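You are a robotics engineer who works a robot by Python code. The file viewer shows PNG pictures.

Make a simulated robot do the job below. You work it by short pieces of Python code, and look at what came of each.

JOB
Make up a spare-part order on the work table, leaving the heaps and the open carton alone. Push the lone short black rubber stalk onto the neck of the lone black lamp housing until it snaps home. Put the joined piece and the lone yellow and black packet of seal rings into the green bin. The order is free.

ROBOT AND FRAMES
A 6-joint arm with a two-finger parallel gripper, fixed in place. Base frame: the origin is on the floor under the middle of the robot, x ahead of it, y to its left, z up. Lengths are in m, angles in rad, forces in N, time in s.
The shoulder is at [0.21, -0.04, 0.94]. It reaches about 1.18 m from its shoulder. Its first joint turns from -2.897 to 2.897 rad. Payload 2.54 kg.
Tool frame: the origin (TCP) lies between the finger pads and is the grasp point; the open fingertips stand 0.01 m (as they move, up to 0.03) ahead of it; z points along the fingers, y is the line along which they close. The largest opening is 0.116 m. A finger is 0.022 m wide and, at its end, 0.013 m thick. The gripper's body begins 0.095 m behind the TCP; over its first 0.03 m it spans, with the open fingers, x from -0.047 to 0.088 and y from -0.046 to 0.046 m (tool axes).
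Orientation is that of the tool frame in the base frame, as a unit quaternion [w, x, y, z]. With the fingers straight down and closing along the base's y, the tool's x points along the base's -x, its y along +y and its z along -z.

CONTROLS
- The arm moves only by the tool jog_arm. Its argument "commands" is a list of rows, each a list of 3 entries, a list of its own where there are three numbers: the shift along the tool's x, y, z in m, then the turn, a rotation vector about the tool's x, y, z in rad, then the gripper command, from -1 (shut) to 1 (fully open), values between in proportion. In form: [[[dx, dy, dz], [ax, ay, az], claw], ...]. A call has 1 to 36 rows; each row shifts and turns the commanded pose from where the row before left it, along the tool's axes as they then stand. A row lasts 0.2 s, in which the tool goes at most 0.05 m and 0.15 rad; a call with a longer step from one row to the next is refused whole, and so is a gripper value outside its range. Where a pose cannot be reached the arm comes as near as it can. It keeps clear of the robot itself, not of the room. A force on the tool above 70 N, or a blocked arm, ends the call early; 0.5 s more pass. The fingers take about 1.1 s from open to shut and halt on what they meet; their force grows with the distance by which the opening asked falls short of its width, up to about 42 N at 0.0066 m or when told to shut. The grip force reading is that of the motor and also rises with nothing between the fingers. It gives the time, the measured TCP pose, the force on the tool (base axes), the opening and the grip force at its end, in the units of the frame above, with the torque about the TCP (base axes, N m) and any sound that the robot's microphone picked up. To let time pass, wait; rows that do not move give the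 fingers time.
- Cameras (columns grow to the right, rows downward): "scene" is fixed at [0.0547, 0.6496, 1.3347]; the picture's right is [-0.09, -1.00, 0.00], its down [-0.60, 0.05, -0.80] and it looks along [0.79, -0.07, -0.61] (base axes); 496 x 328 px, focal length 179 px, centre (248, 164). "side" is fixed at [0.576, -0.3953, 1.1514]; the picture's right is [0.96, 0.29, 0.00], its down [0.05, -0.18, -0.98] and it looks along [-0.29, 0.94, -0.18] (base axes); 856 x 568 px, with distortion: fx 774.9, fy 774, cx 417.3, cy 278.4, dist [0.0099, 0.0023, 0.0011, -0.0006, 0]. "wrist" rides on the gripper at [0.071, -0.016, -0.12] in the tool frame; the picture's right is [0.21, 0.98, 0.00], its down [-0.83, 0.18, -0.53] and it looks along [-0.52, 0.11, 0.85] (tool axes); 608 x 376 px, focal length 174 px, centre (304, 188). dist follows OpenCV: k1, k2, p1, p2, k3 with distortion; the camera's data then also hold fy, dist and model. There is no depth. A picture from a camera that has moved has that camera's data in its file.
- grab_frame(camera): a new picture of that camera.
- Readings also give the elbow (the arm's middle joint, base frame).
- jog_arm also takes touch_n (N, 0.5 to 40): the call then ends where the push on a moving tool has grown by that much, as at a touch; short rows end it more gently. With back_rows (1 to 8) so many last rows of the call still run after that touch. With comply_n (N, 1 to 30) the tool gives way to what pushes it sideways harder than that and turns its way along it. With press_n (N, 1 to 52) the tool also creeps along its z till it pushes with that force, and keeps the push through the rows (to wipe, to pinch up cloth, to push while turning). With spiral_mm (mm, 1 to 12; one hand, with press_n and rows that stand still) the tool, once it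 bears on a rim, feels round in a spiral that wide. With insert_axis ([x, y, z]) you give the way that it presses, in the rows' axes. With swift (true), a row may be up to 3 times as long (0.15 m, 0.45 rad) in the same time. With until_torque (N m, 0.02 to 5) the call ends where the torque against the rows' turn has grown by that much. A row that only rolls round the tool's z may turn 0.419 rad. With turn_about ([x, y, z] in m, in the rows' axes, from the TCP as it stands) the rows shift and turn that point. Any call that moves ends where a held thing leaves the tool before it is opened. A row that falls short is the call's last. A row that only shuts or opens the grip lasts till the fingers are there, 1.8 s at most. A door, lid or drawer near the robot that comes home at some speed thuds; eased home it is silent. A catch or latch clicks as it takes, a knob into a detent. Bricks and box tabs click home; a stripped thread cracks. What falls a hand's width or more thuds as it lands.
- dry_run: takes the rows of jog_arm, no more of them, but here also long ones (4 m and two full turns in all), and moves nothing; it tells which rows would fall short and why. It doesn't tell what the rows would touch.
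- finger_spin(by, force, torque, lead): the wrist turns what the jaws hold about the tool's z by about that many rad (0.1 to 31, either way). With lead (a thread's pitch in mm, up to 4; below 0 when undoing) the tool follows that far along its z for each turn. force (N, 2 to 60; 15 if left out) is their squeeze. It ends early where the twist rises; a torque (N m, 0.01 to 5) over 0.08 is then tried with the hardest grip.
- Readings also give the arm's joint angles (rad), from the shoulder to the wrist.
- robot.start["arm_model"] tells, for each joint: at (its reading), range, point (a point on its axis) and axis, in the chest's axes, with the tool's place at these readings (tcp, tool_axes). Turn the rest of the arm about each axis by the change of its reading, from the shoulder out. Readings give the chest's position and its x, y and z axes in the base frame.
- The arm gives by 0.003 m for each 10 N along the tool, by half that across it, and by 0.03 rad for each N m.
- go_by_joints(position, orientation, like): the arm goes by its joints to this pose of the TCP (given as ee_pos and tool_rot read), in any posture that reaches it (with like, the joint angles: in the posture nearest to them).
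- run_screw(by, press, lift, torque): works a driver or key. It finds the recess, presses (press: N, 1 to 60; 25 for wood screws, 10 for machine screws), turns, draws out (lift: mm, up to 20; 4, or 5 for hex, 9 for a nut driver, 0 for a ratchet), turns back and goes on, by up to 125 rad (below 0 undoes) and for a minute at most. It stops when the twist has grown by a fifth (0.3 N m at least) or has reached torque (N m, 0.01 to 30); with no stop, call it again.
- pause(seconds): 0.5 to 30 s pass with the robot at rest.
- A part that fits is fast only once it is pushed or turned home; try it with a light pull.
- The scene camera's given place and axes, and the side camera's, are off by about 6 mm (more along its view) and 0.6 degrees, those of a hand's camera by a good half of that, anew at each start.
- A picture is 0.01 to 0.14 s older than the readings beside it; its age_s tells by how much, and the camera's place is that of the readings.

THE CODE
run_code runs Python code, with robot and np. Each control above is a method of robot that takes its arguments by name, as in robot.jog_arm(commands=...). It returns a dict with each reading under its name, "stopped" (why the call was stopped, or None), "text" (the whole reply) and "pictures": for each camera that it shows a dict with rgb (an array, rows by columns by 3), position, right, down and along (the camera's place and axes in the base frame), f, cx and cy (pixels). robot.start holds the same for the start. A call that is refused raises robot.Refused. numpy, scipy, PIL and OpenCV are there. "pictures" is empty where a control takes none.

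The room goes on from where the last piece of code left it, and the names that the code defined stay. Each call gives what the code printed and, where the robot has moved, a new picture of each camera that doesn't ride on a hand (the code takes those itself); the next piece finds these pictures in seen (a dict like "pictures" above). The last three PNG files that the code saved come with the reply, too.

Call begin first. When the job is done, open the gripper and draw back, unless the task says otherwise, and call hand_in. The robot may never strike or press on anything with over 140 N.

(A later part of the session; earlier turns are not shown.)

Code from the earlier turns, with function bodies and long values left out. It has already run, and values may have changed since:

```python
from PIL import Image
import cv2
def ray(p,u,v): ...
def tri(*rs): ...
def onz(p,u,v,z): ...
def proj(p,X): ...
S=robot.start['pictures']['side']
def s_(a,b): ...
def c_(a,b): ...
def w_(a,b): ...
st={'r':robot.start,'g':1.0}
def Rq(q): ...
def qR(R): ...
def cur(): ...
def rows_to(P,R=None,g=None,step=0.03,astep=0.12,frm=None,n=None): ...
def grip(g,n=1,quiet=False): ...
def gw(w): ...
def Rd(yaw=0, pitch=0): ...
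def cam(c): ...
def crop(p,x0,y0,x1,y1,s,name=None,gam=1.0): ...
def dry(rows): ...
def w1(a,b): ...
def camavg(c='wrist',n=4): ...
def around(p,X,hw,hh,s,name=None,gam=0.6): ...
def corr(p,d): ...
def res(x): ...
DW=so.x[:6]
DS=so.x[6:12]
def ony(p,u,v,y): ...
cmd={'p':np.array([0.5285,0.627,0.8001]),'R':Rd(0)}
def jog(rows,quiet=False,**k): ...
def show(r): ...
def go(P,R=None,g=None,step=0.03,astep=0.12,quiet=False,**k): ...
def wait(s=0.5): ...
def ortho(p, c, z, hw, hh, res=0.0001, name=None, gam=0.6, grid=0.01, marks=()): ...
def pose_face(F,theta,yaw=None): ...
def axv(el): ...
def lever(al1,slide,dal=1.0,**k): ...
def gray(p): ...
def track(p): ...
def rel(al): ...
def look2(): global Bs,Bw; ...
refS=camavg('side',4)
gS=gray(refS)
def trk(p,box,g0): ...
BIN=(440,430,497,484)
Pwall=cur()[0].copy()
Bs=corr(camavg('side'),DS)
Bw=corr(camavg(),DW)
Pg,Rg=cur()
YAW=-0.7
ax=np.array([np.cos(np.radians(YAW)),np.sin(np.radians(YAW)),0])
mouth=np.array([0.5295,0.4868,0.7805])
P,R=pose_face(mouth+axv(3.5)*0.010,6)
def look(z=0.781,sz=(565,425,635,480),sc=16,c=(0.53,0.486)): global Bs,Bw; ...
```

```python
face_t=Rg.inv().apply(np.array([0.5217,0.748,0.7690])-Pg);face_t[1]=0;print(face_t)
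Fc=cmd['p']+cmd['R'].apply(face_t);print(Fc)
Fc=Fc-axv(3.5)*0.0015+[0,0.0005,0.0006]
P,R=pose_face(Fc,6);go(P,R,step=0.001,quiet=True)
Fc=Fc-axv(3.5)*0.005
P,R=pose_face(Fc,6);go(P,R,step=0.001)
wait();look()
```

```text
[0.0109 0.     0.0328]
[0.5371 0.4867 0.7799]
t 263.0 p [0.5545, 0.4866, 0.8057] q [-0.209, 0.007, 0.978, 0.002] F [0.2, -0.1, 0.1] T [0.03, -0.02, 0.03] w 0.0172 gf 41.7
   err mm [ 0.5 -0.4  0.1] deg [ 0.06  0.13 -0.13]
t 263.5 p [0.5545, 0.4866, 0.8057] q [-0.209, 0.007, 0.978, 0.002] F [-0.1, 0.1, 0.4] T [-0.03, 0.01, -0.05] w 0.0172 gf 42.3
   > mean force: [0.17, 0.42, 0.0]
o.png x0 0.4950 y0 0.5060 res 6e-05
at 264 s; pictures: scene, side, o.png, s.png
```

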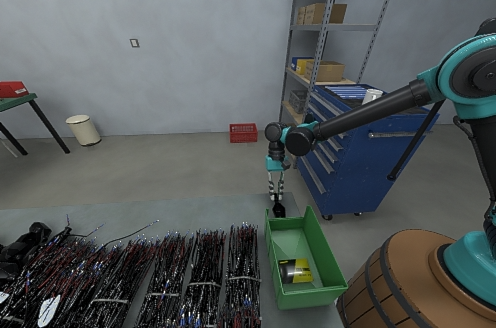

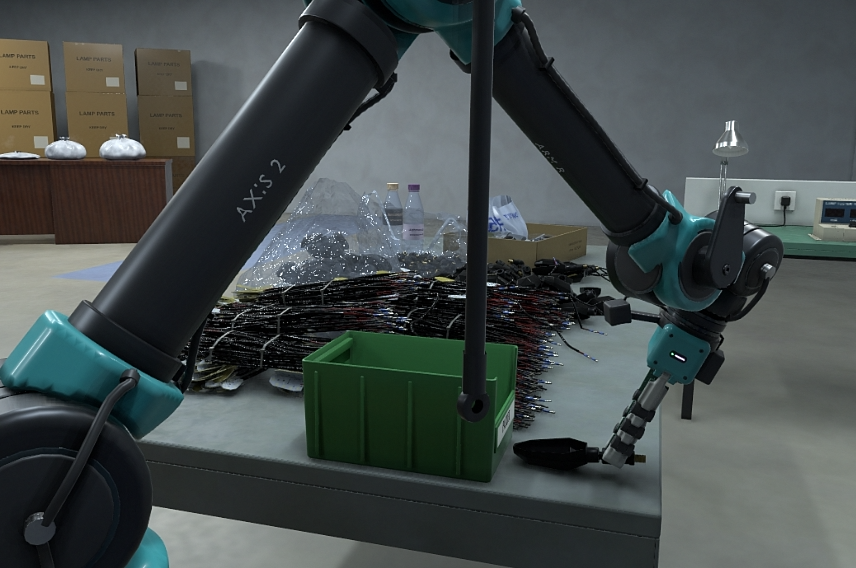

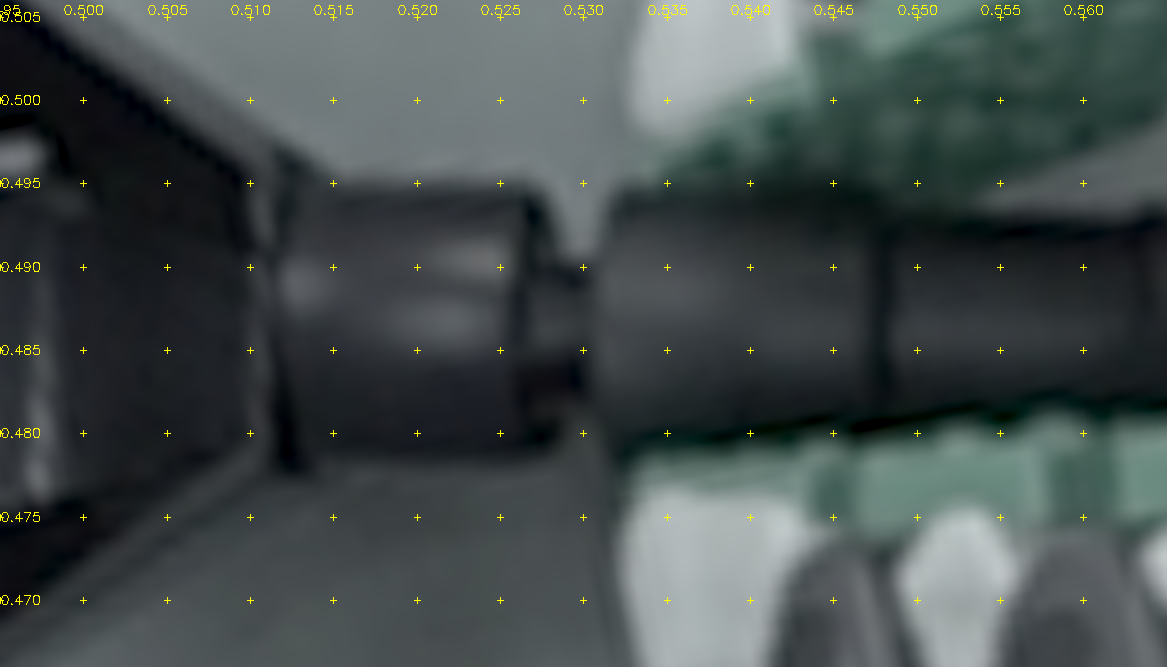

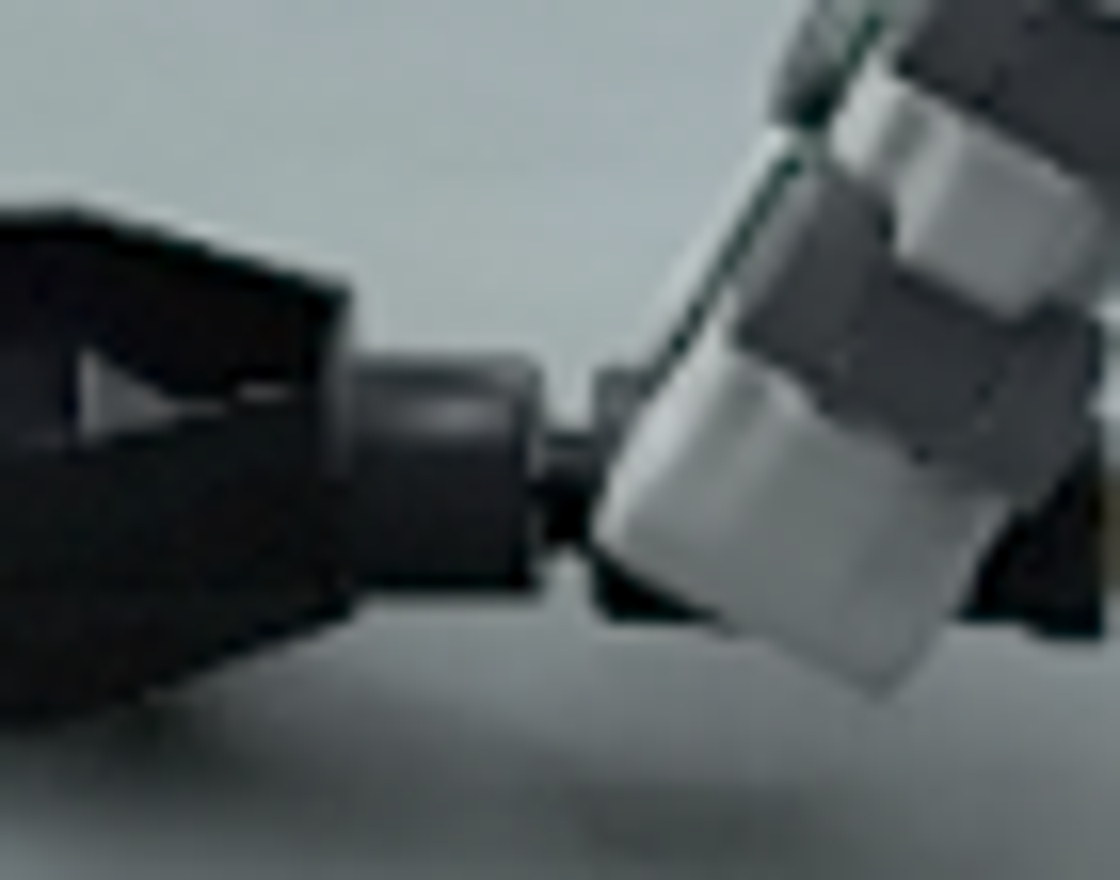

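```python
Fc=Fc-ax*0.0038+[0,0.0002,0.0005]
P,R=pose_face(Fc,6);go(P,R,step=0.001)
wait();look()
print(Fc)
```

```text
t 264.4 p [0.5536, 0.4858, 0.8057] q [-0.209, 0.007, 0.978, 0.002] F [-0.6, -0.5, 0.0] T [-0.04, 0.0, 0.03] w 0.0172 gf 42.1
   err mm [ 3.4 -1.4 -0.4] deg [ 0.06  0.13 -0.13]
t 264.9 p [0.5536, 0.4859, 0.8057] q [-0.209, 0.007, 0.978, 0.002] F [0.6, -0.6, 0.0] T [-0.01, -0.01, -0.03] w 0.0172 gf 42.0
   > mean force: [-0.25, -0.15, 0.05]
o.png x0 0.4950 y0 0.5060 res 6e-05
[0.5268 0.4875 0.7806]
at 265 s; pictures: scene, side, o.png, s.png
```

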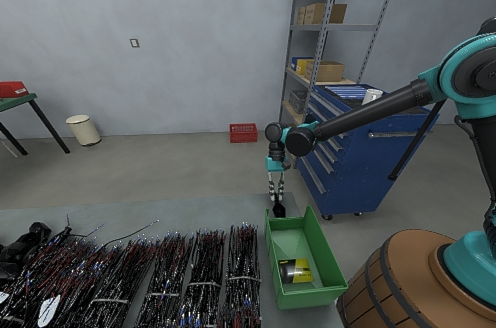

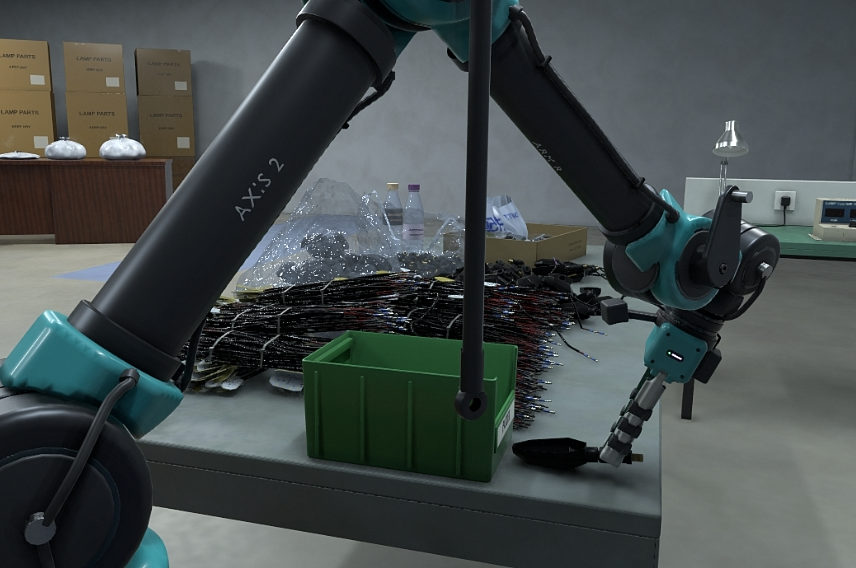

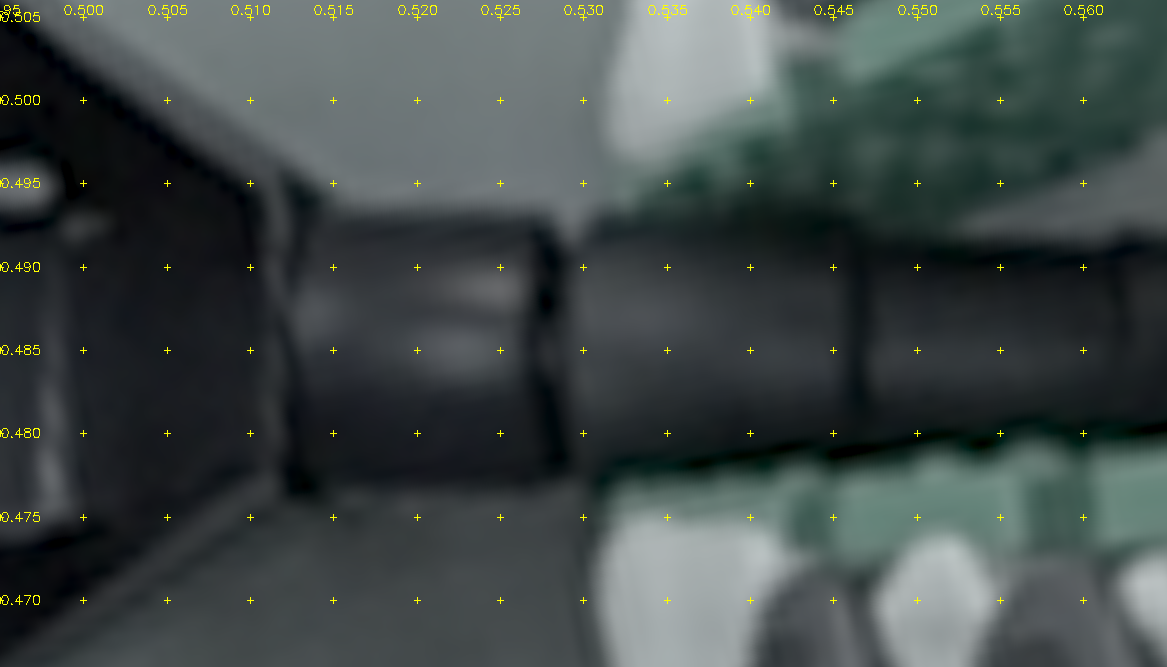

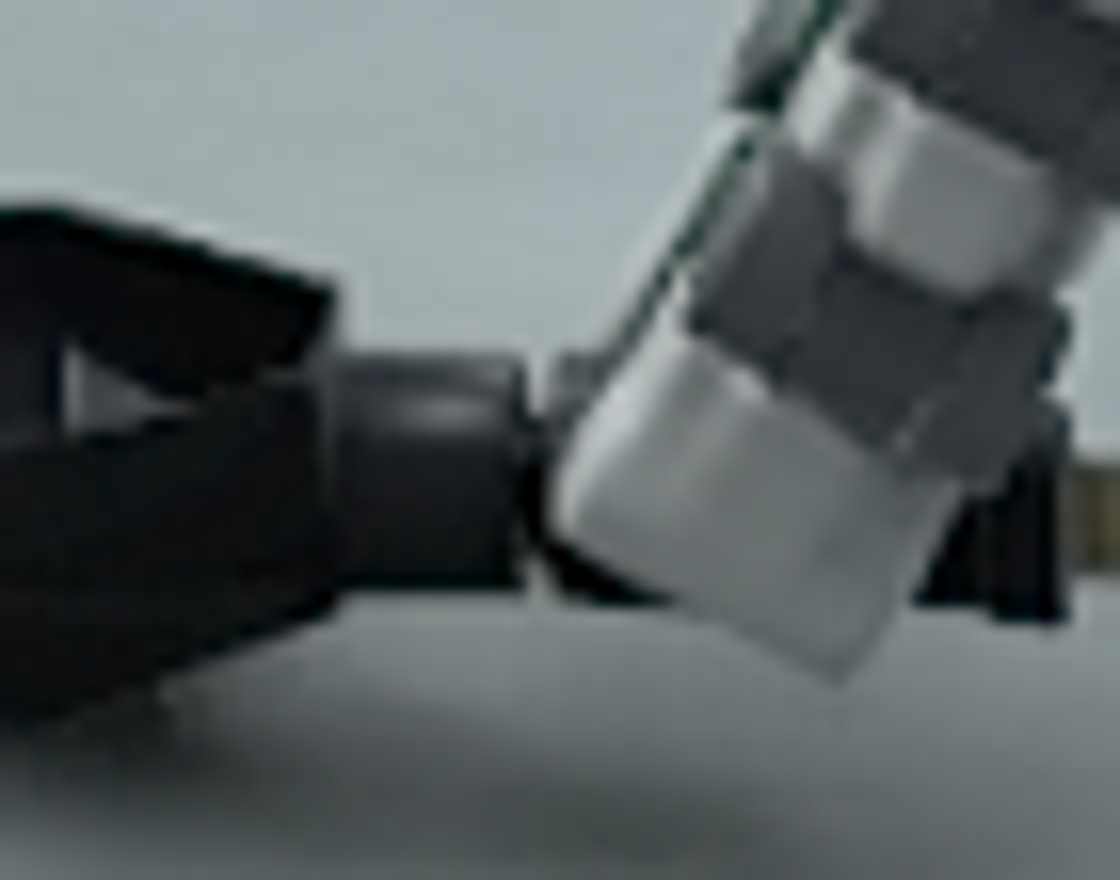

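```python
F0=Fc.copy()
def path(al):
    a=np.radians(al)
    hw=-0.1132+0.1022*np.cos(a)-0.001*np.sin(a)
    off=0.011*max(0,1-al/24)**1.0 if False else 0
    hf=-0.0838+0.0838*np.cos(a)-0.021*np.sin(a)-0.0043*al/24
    h=hf if al<24 else hw-0.00004*(al-24)
    v=-0.021+max(0.0838*np.sin(a)+0.021*np.cos(a),0.1014*np.sin(a)+0.010*np.cos(a))
    return F0+ax*h+np.array([0,0,v])
for al in (0,12,23.9,24,32,40,55,75):print(al,path(al))
lev={'al':0.0}
def lever(al1,dal=2.0,**k):
    n=int(np.ceil(abs(al1-lev['al'])/dal));rows=[];frm=(cmd['p'],cmd['R'])
    for i in range(1,n+1):
        al=lev['al']+(al1-lev['al'])*i/n
        P,R=pose_face(path(al),6+al)
        rows+=rows_to(P,R,frm=frm,n=1);frm=(P,R)
    r=jog(rows,**k)
    if not r['stopped']: lev['al']=al1
    return r
def look2():
    global Bw,Bs
    Bw=corr(camavg(),DW);Bs=corr(camavg('side',6),DS)
    F=cur()[0]+cur()[1].apply(face_t)
    a=around(Bw,F,45,45,9,None,0.55)
    b=crop(Bs,480,335,630,485,5.4,None,0.6)
    M=Image.new('RGB',(810+810,810));M.paste(a,(0,0));M.paste(b,(810,0));M.save('l.png')
    print('bin px',trk(Bs,BIN,gS))
lever(24,dal=3)
look2()
```

```text
0 [0.5268 0.4875 0.7806]
12 [0.5185 0.4876 0.7976]
23.9 [0.5069 0.4878 0.8128]
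24 [0.5066 0.4878 0.8129]
32 [0.4995 0.4879 0.8218]
40 [0.4907 0.488  0.8324]
55 [0.4702 0.4882 0.8484]
75 [0.4371 0.4886 0.8601]
t 267.0 p [0.5189, 0.4867, 0.8476] q [0.0, 0.007, 1.0, -0.001] F [-0.3, 0.4, 0.0] T [0.04, -0.05, 0.0] w 0.0172 gf 41.6
   err mm [ 1.4 -0.9  1.9] deg [-0.11  0.   -0.1 ]
None origin 266 110 scale 9
bin px [-0.6511 -0.3846]
at 267 s; pictures: scene, side, l.png
```

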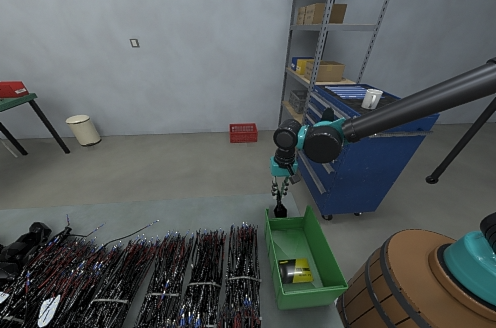

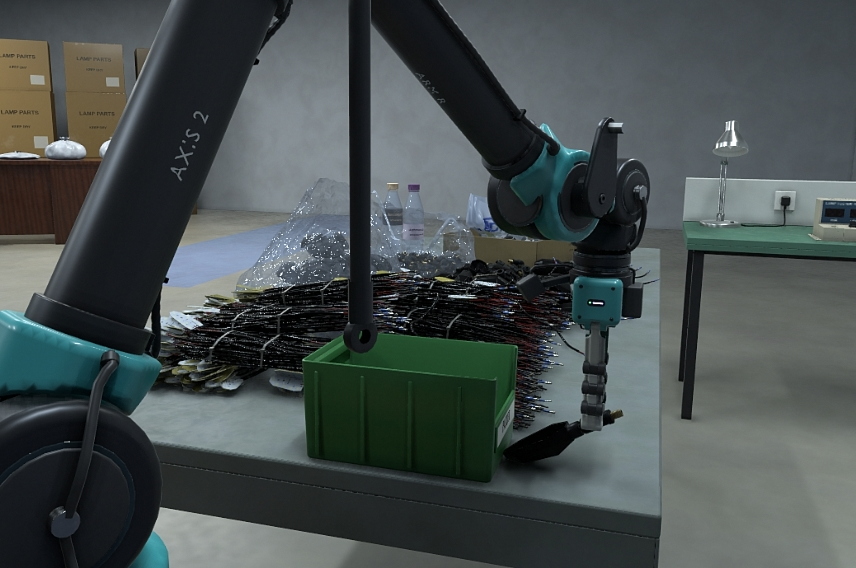

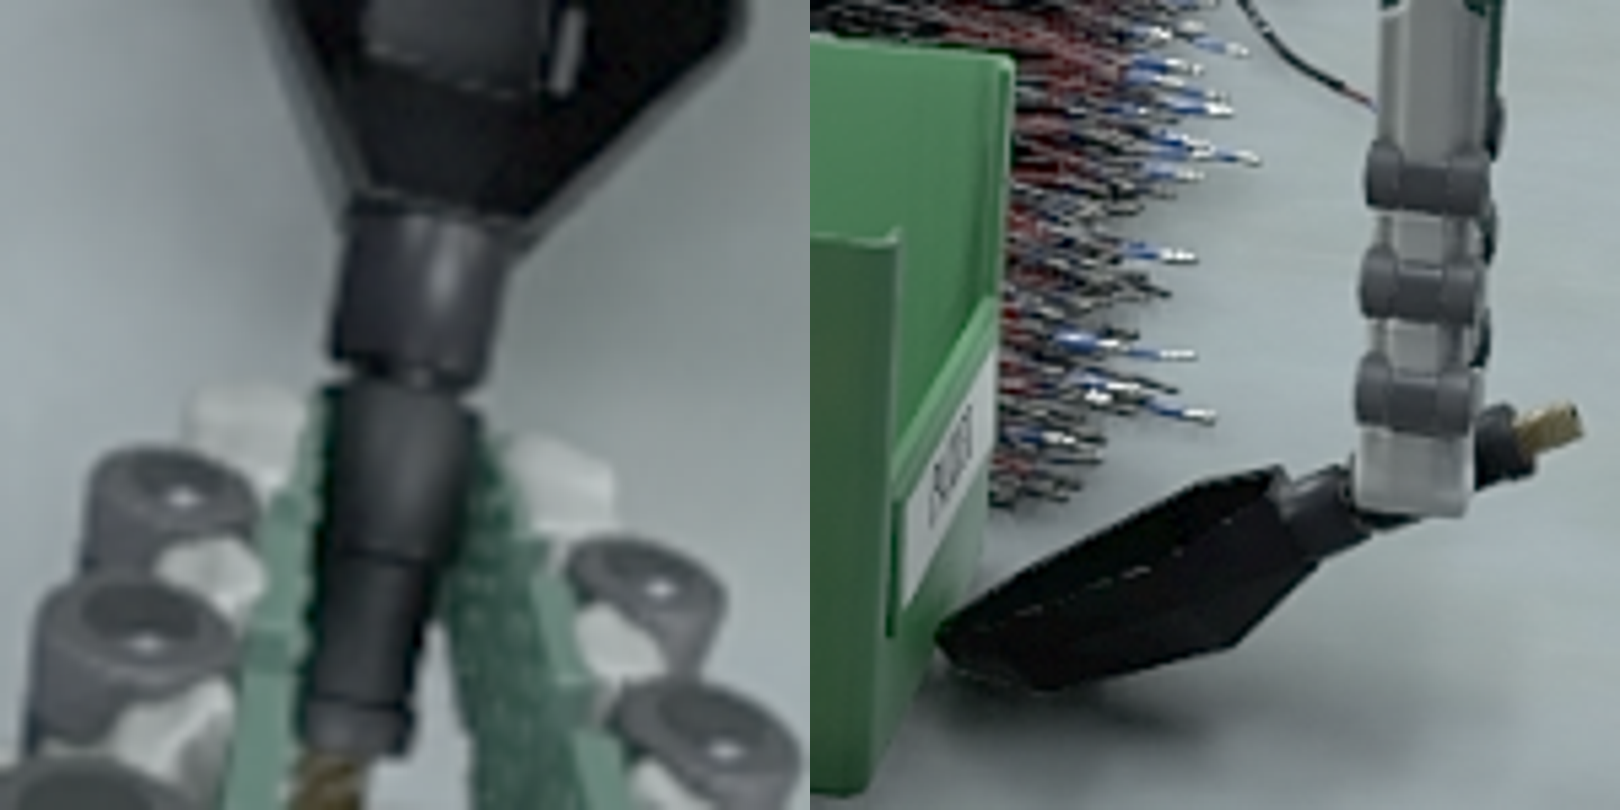

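```python
F0=F0-ax*0.0007
lever(33,dal=3)
look2()
```

```text
t 268.1 p [0.5054, 0.4875, 0.8582] q [0.081, 0.007, 0.997, 0.0] F [0.6, 0.8, -0.4] T [-0.07, -0.1, 0.01] w 0.0172 gf 41.9
   > heard: snap
   err mm [ 2.  -0.3  0.9] deg [ 0.06 -0.29 -0.1 ]
None origin 265 109 scale 9
bin px [-3.0642 -0.9004]
at 268 s; pictures: scene, side, l.png
```

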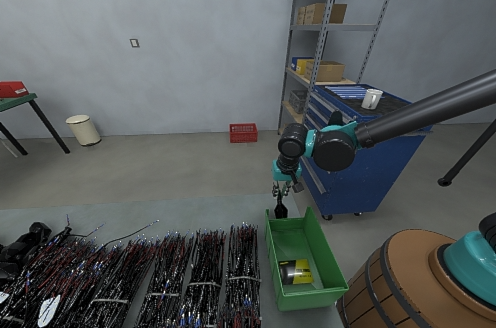

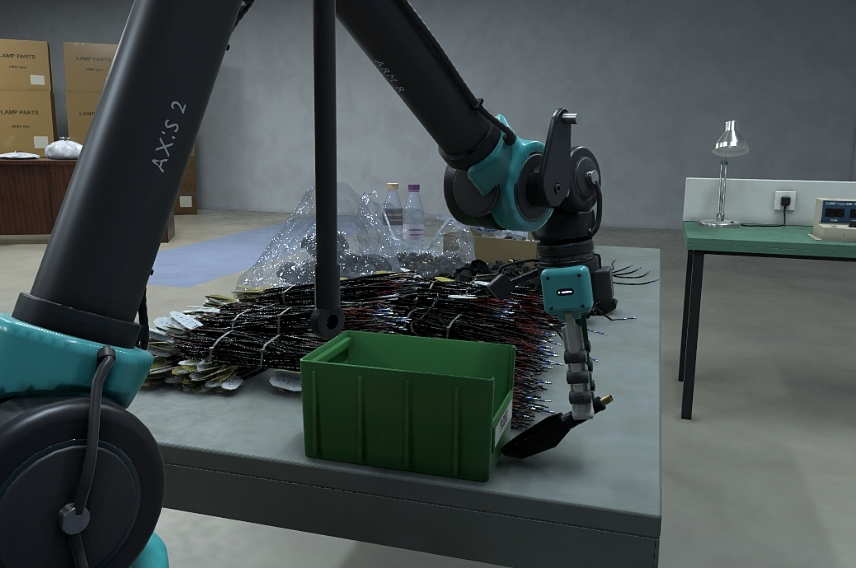

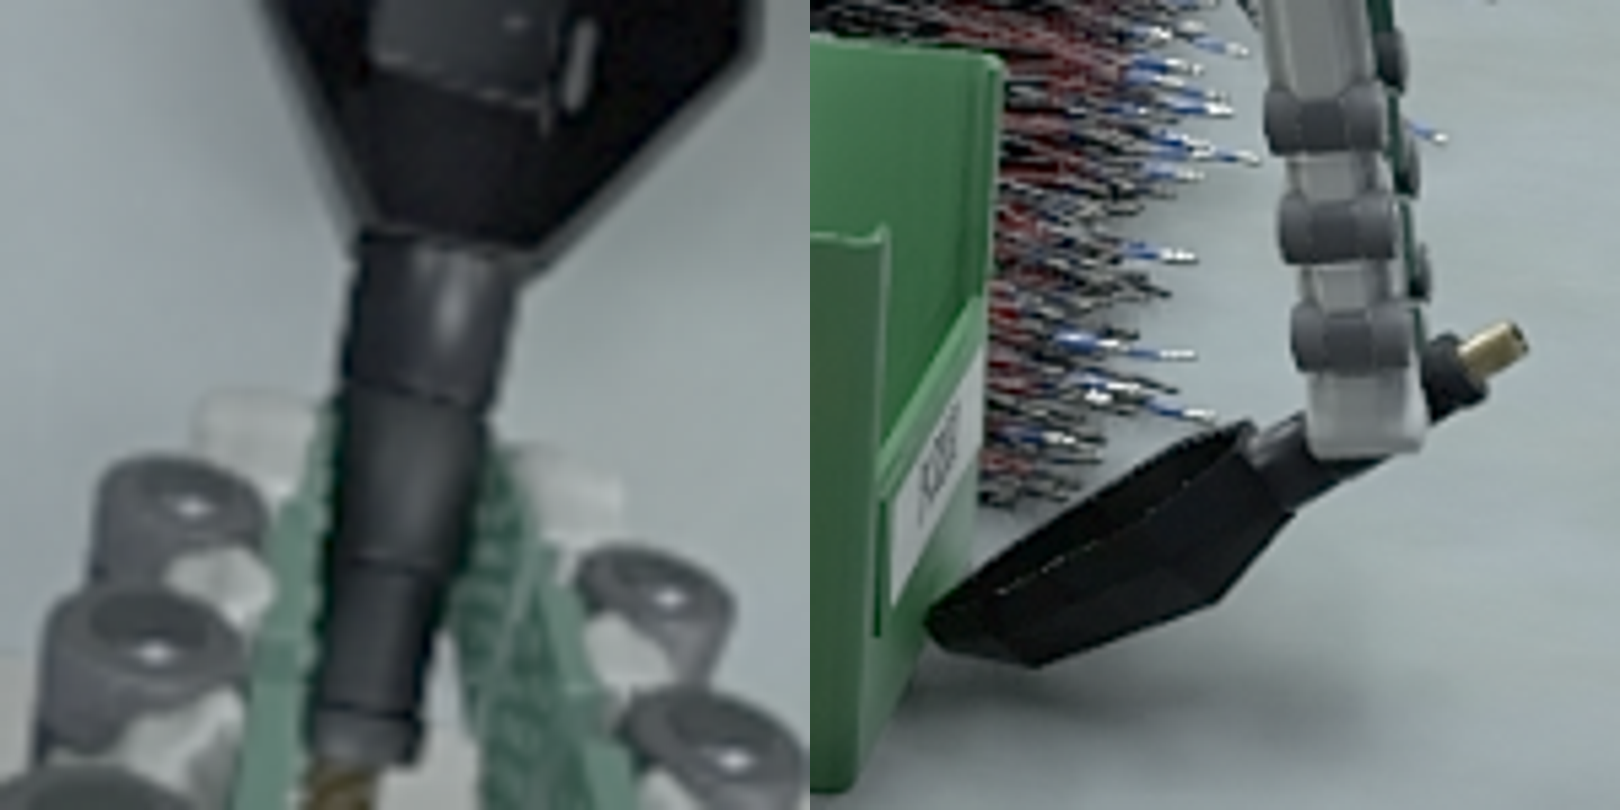

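```python
go(cmd['p']+[0.02,0,0.012],None,step=0.003)
go(cmd['p']+[0.015,0,0.03],None,step=0.006)
wait(2)
look2()
crop(Bw,0,0,608,376,2,'w.png')
```

```text
t 270.0 p [0.5242, 0.4884, 0.8686] q [0.078, 0.007, 0.997, -0.001] F [0.0, -0.1, 0.4] T [-0.01, -0.05, -0.01] w 0.0172 gf 41.5
   err mm [ 0.8  0.6 -0.7] deg [-0.05  0.05 -0.11]
t 271.6 p [0.5395, 0.4862, 0.8995] q [0.078, 0.007, 0.997, -0.001] F [0.7, -0.3, -0.4] T [0.03, 0.01, 0.02] w 0.0172 gf 42.1
   err mm [ 1.1 -1.6  0.2] deg [-0.05  0.05 -0.11]
t 273.6 p [0.5394, 0.4862, 0.8994] q [0.078, 0.007, 0.997, -0.001] F [0.4, -0.4, 0.1] T [-0.03, -0.03, 0.02] w 0.0172 gf 41.8
   > mean force: [-0.06, 0.11, -0.39]
None origin 267 106 scale 9
bin px [-3.1558 -0.8449]
at 274 s; pictures: scene, side, l.png, w.png
```

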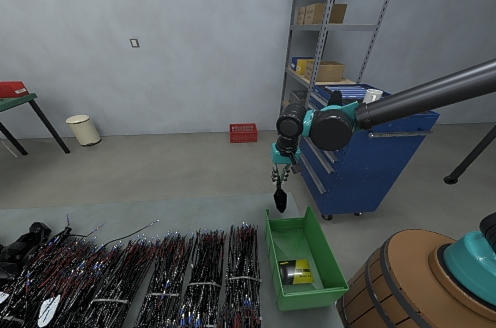

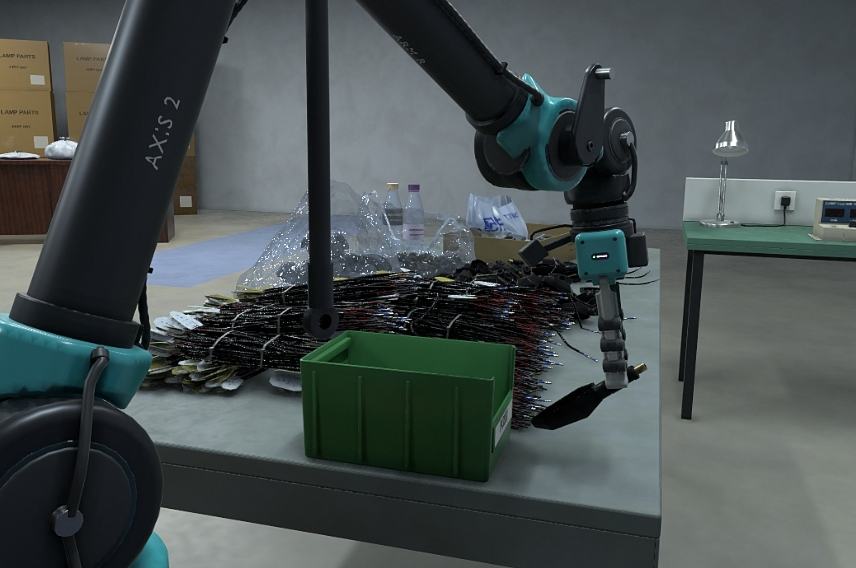

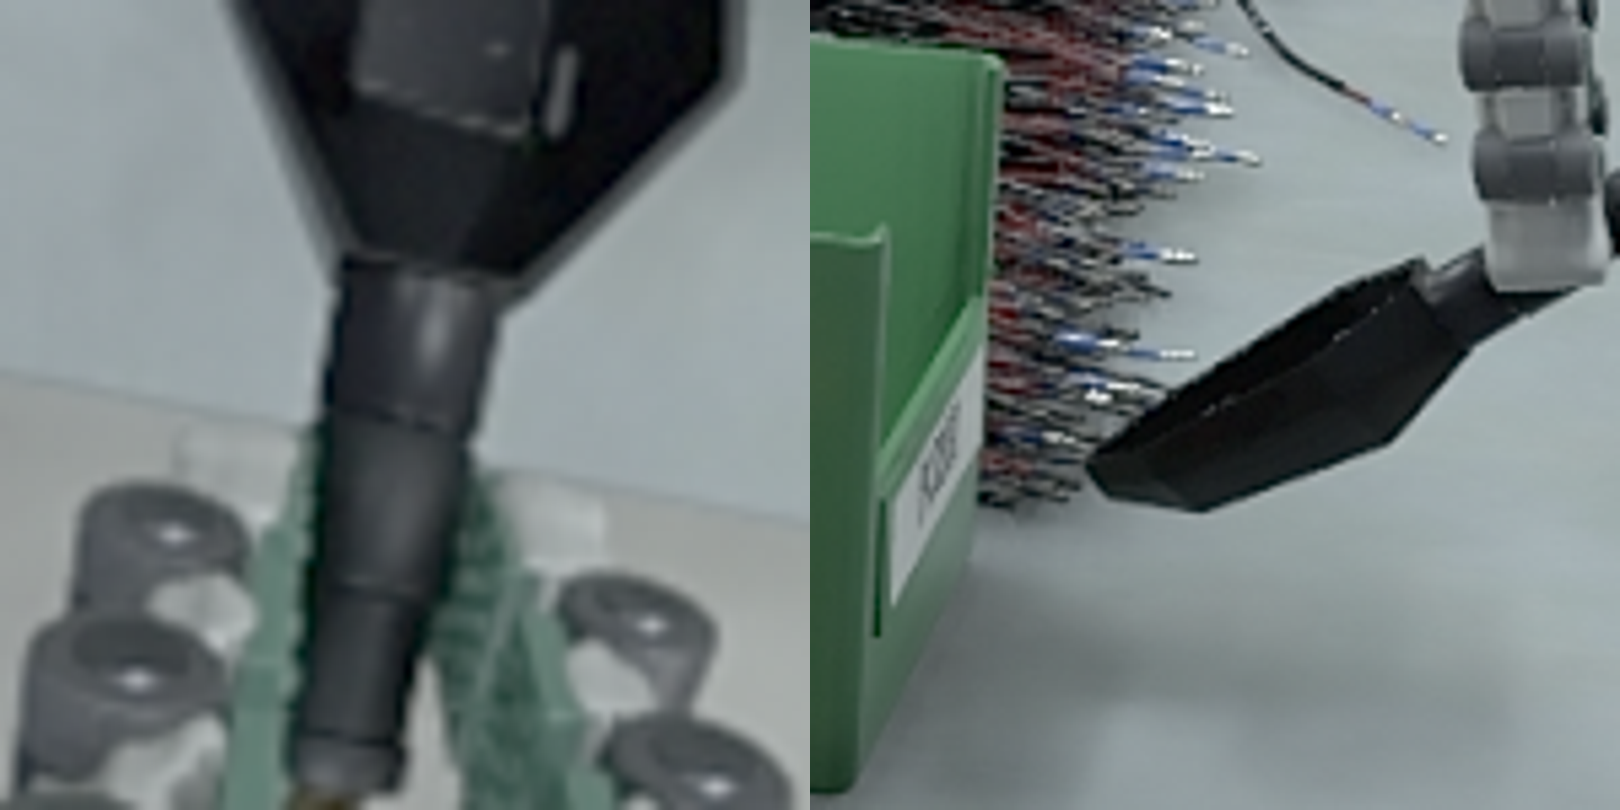

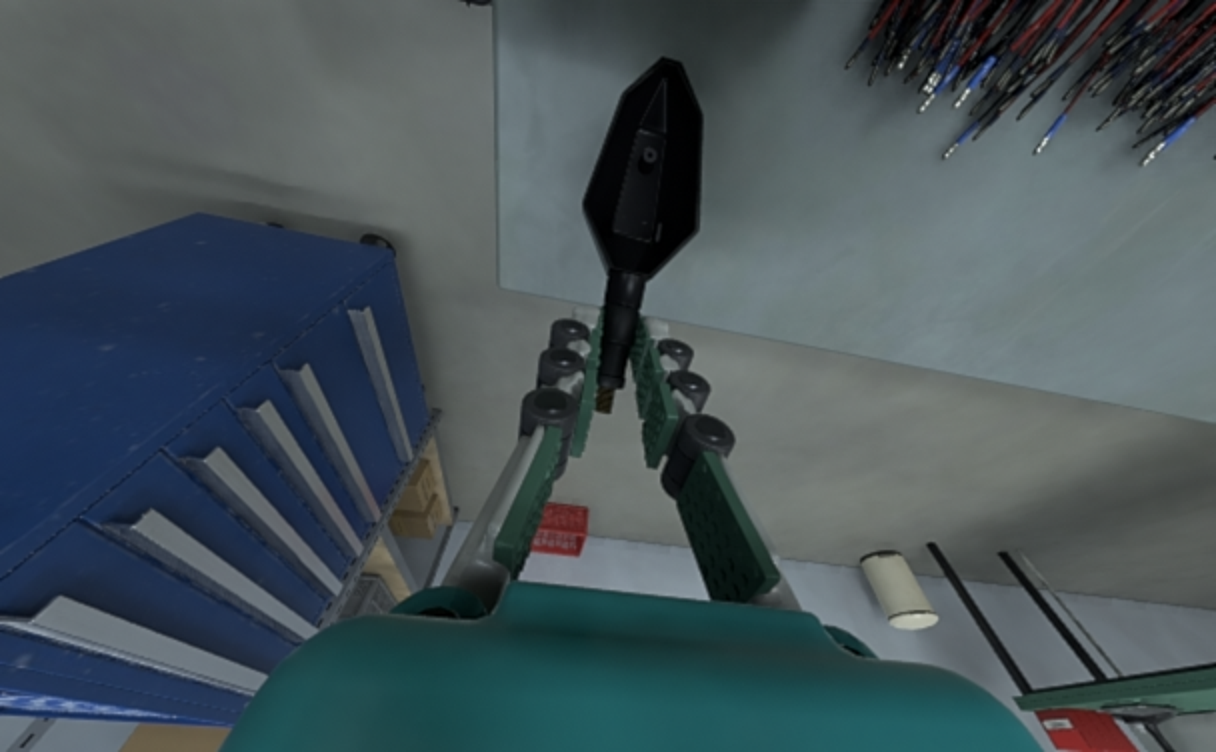

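```python
go([0.54,0.487,0.99],None,step=0.015,quiet=True)
go([0.50,0.487,1.0],Rd(90,16),step=0.02,astep=0.1,quiet=True)
go([0.40,0.487,1.0],Rd(180,16),step=0.02,astep=0.1,quiet=True)
Pp,Rp=pose_face([0.297,0.485,0.7957],14,yaw=180);print(Pp)
dry(rows_to(Pp,Rp))
go([Pp[0],Pp[1],0.97],Rp,step=0.02)
wait()
Bw=corr(camavg(),DW)
crop(Bw,0,0,608,376,2,'w.png')
Bs=corr(camavg('side'),DS);crop(Bs,280,200,560,490,3.5,'s.png',0.7)
```

```text
[0.2775 0.485  0.8242]
every row is in reach
t 284.7 p [0.2792, 0.4837, 0.9699] q [0.001, 0.99, -0.001, 0.141] F [0.0, 0.2, 0.5] T [-0.02, -0.02, 0.01] w 0.0172 gf 42.0
   err mm [ 1.7 -1.3 -0.1] deg [-0.1  -0.21 -0.13]
t 285.2 p [0.2797, 0.4837, 0.9701] q [0.001, 0.99, -0.001, 0.14] F [0.0, -0.9, 0.0] T [0.04, -0.03, 0.01] w 0.0172 gf 42.1
   > mean force: [-0.12, 0.04, -0.3]
at 285 s; pictures: scene, side, w.png, s.png
```

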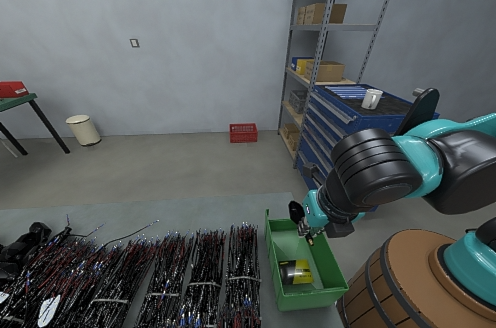

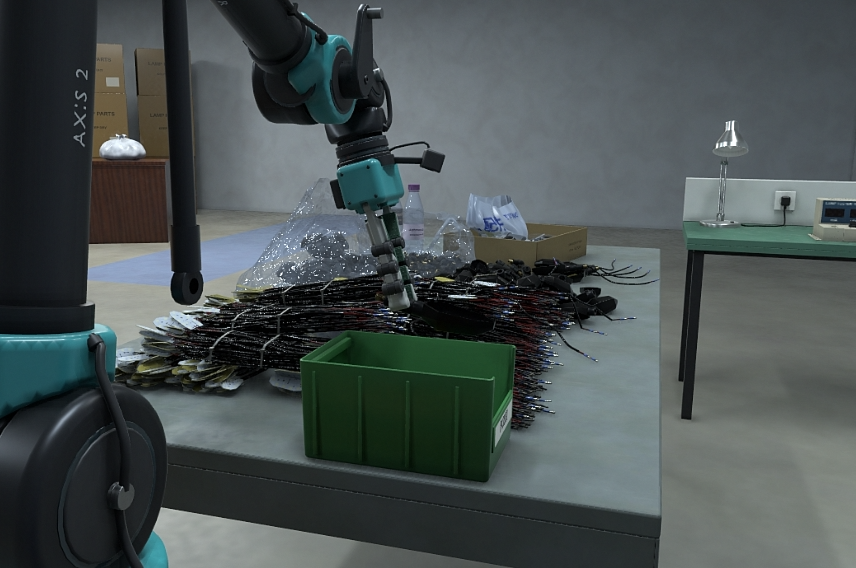

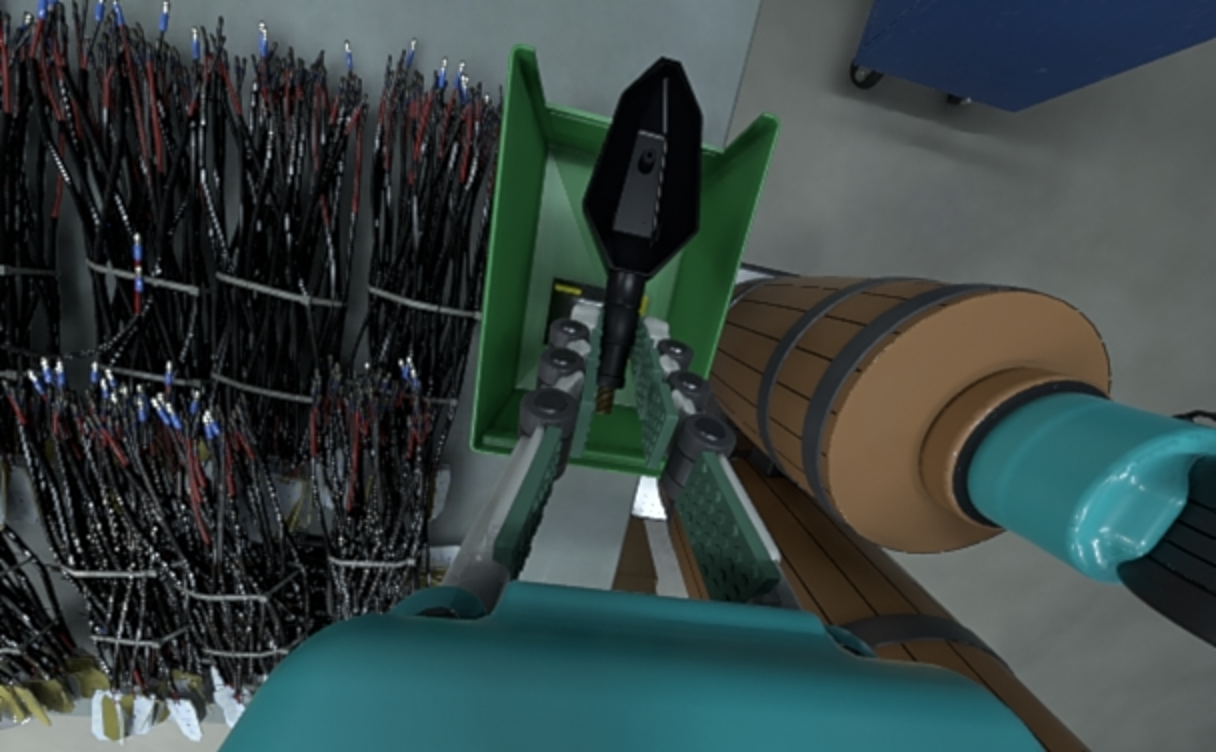

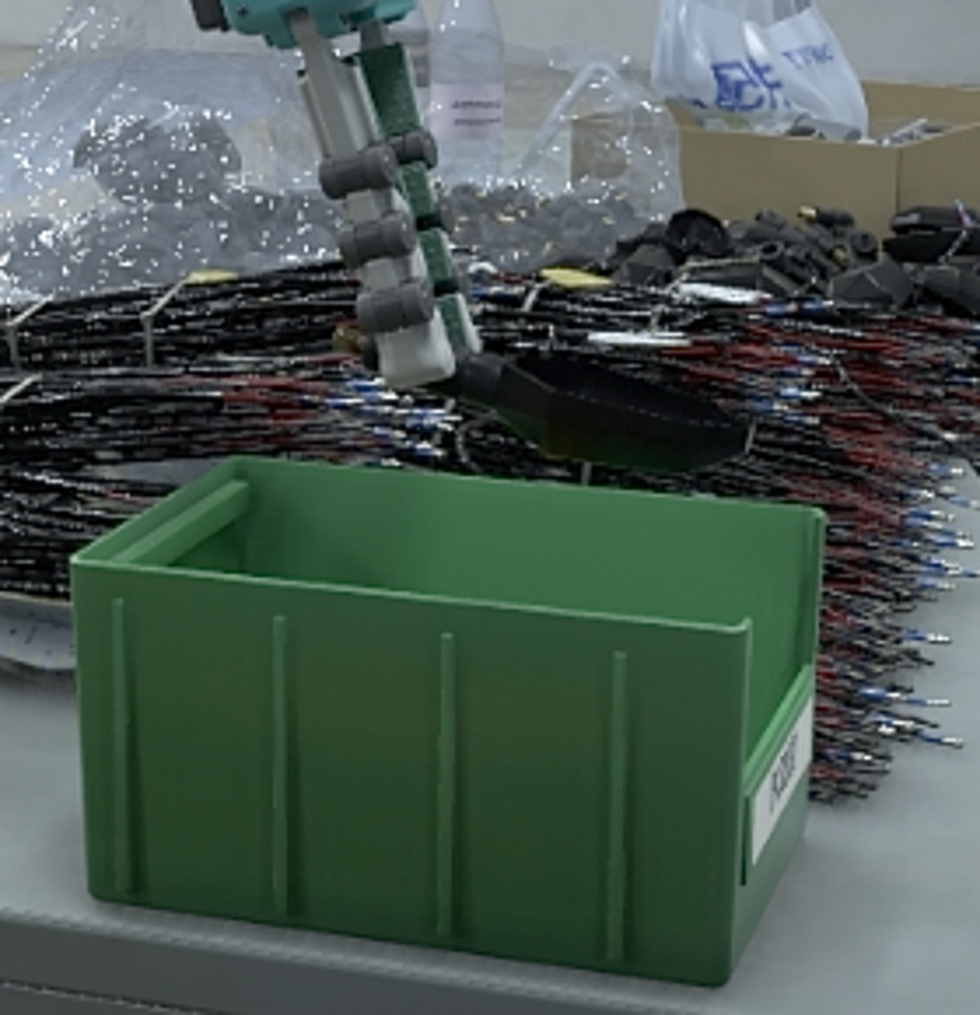

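```python
x_=0.274
go([x_,0.486,0.915],Rp,step=0.012,quiet=True)
r=go([x_,0.486,0.835],Rp,step=0.004,touch_n=3)
if not r['stopped']:
    r=go([x_,0.486,0.815],Rp,step=0.001,touch_n=2)
wait()
Bw=corr(camavg(),DW)
crop(Bw,0,0,608,376,2,'w.png',0.7)
```

```text
t 291.0 p [0.2757, 0.4846, 0.8355] q [0.001, 0.99, -0.001, 0.14] F [-0.6, 0.0, 0.0] T [0.01, 0.01, 0.0] w 0.0172 gf 42.4
   err mm [ 1.7 -1.4  0.5] deg [-0.1  -0.1  -0.13]
t 295.2 p [0.2752, 0.4854, 0.8197] q [0.001, 0.99, -0.001, 0.14] F [0.6, 0.3, 0.2] T [0.02, 0.03, -0.01] w 0.0172 gf 42.3
   > stopped in row 18: the force on the tool changed by as much as was asked; the commanded pose now lies on the row's line, as far along as the tool got
   err mm [0. 0. 0.] deg [0. 0. 0.]
t 295.7 p [0.2752, 0.4853, 0.8197] q [0.001, 0.99, -0.001, 0.14] F [0.4, 0.5, -0.6] T [0.02, 0.02, 0.0] w 0.0172 gf 41.8
   > mean force: [0.06, -0.07, -0.19]
at 296 s; pictures: scene, side, w.png
```

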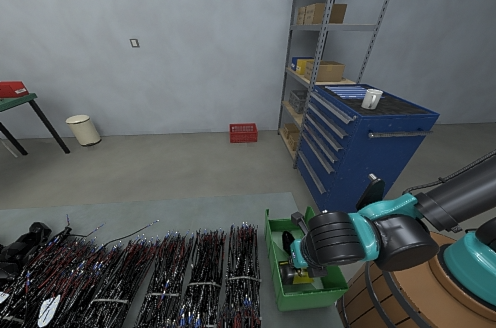

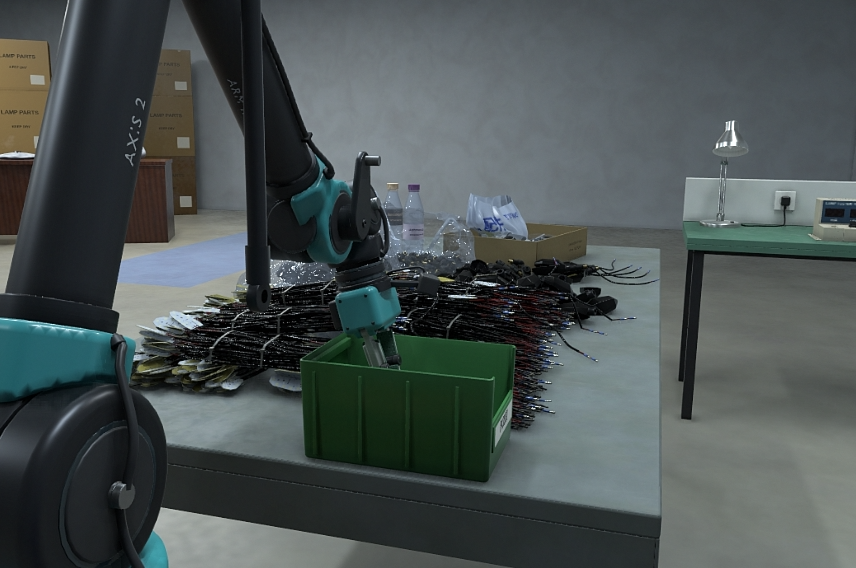

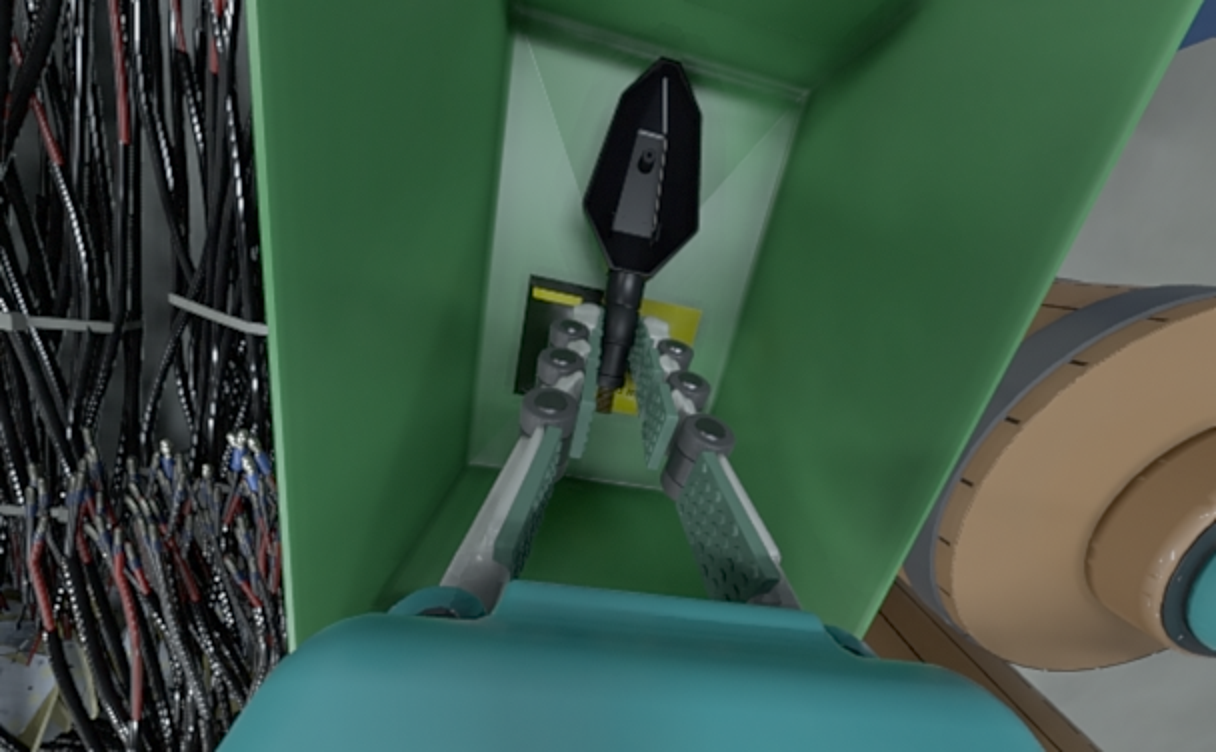

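```python
grip(gw(0.021));grip(gw(0.04))
go([x_,0.486,0.87],None,step=0.008,quiet=True)
go([x_,0.486,0.96],None,step=0.015,quiet=True)
go([0.29,0.487,0.96],Rd(180),g=1.0,step=0.015,quiet=True)
wait(2)
Bw=corr(camavg(),DW)
ortho(Bw,[0.305,0.486],0.778,0.125,0.08,res=0.0002,name='o1.png',grid=0.02,gam=0.6)
crop(Bw,0,0,608,376,2,'w.png',0.8)
```

```text
t 296.5 p [0.2754, 0.4853, 0.8192] q [0.002, 0.99, 0.0, 0.14] F [-0.3, 0.6, 0.5] T [-0.01, 0.01, -0.01] w 0.0212 gf 0.2
   > mean force: [-0.35, 0.15, 0.28]
   err mm [ 0.2 -0.1 -0.5] deg [-0.13  0.    0.1 ]
t 297.4 p [0.275, 0.4854, 0.8194] q [0.002, 0.99, 0.0, 0.14] F [-0.6, 0.2, 0.6] T [-0.01, 0.0, 0.0] w 0.0399 gf 0.0
   > mean force: [-0.05, 0.09, 0.14]
   err mm [-0.2  0.  -0.3] deg [-0.13  0.    0.1 ]
t 305.1 p [0.2904, 0.4871, 0.9614] q [0.0, 1.0, 0.001, -0.002] F [0.8, -0.3, 0.7] T [0.0, 0.0, 0.0] w 0.1161 gf 0.1
   > mean force: [-0.05, -0.08, 0.02]
o1.png x0 0.1800 y0 0.5660 res 0.0002
at 305 s; pictures: scene, side, o1.png, w.png
```

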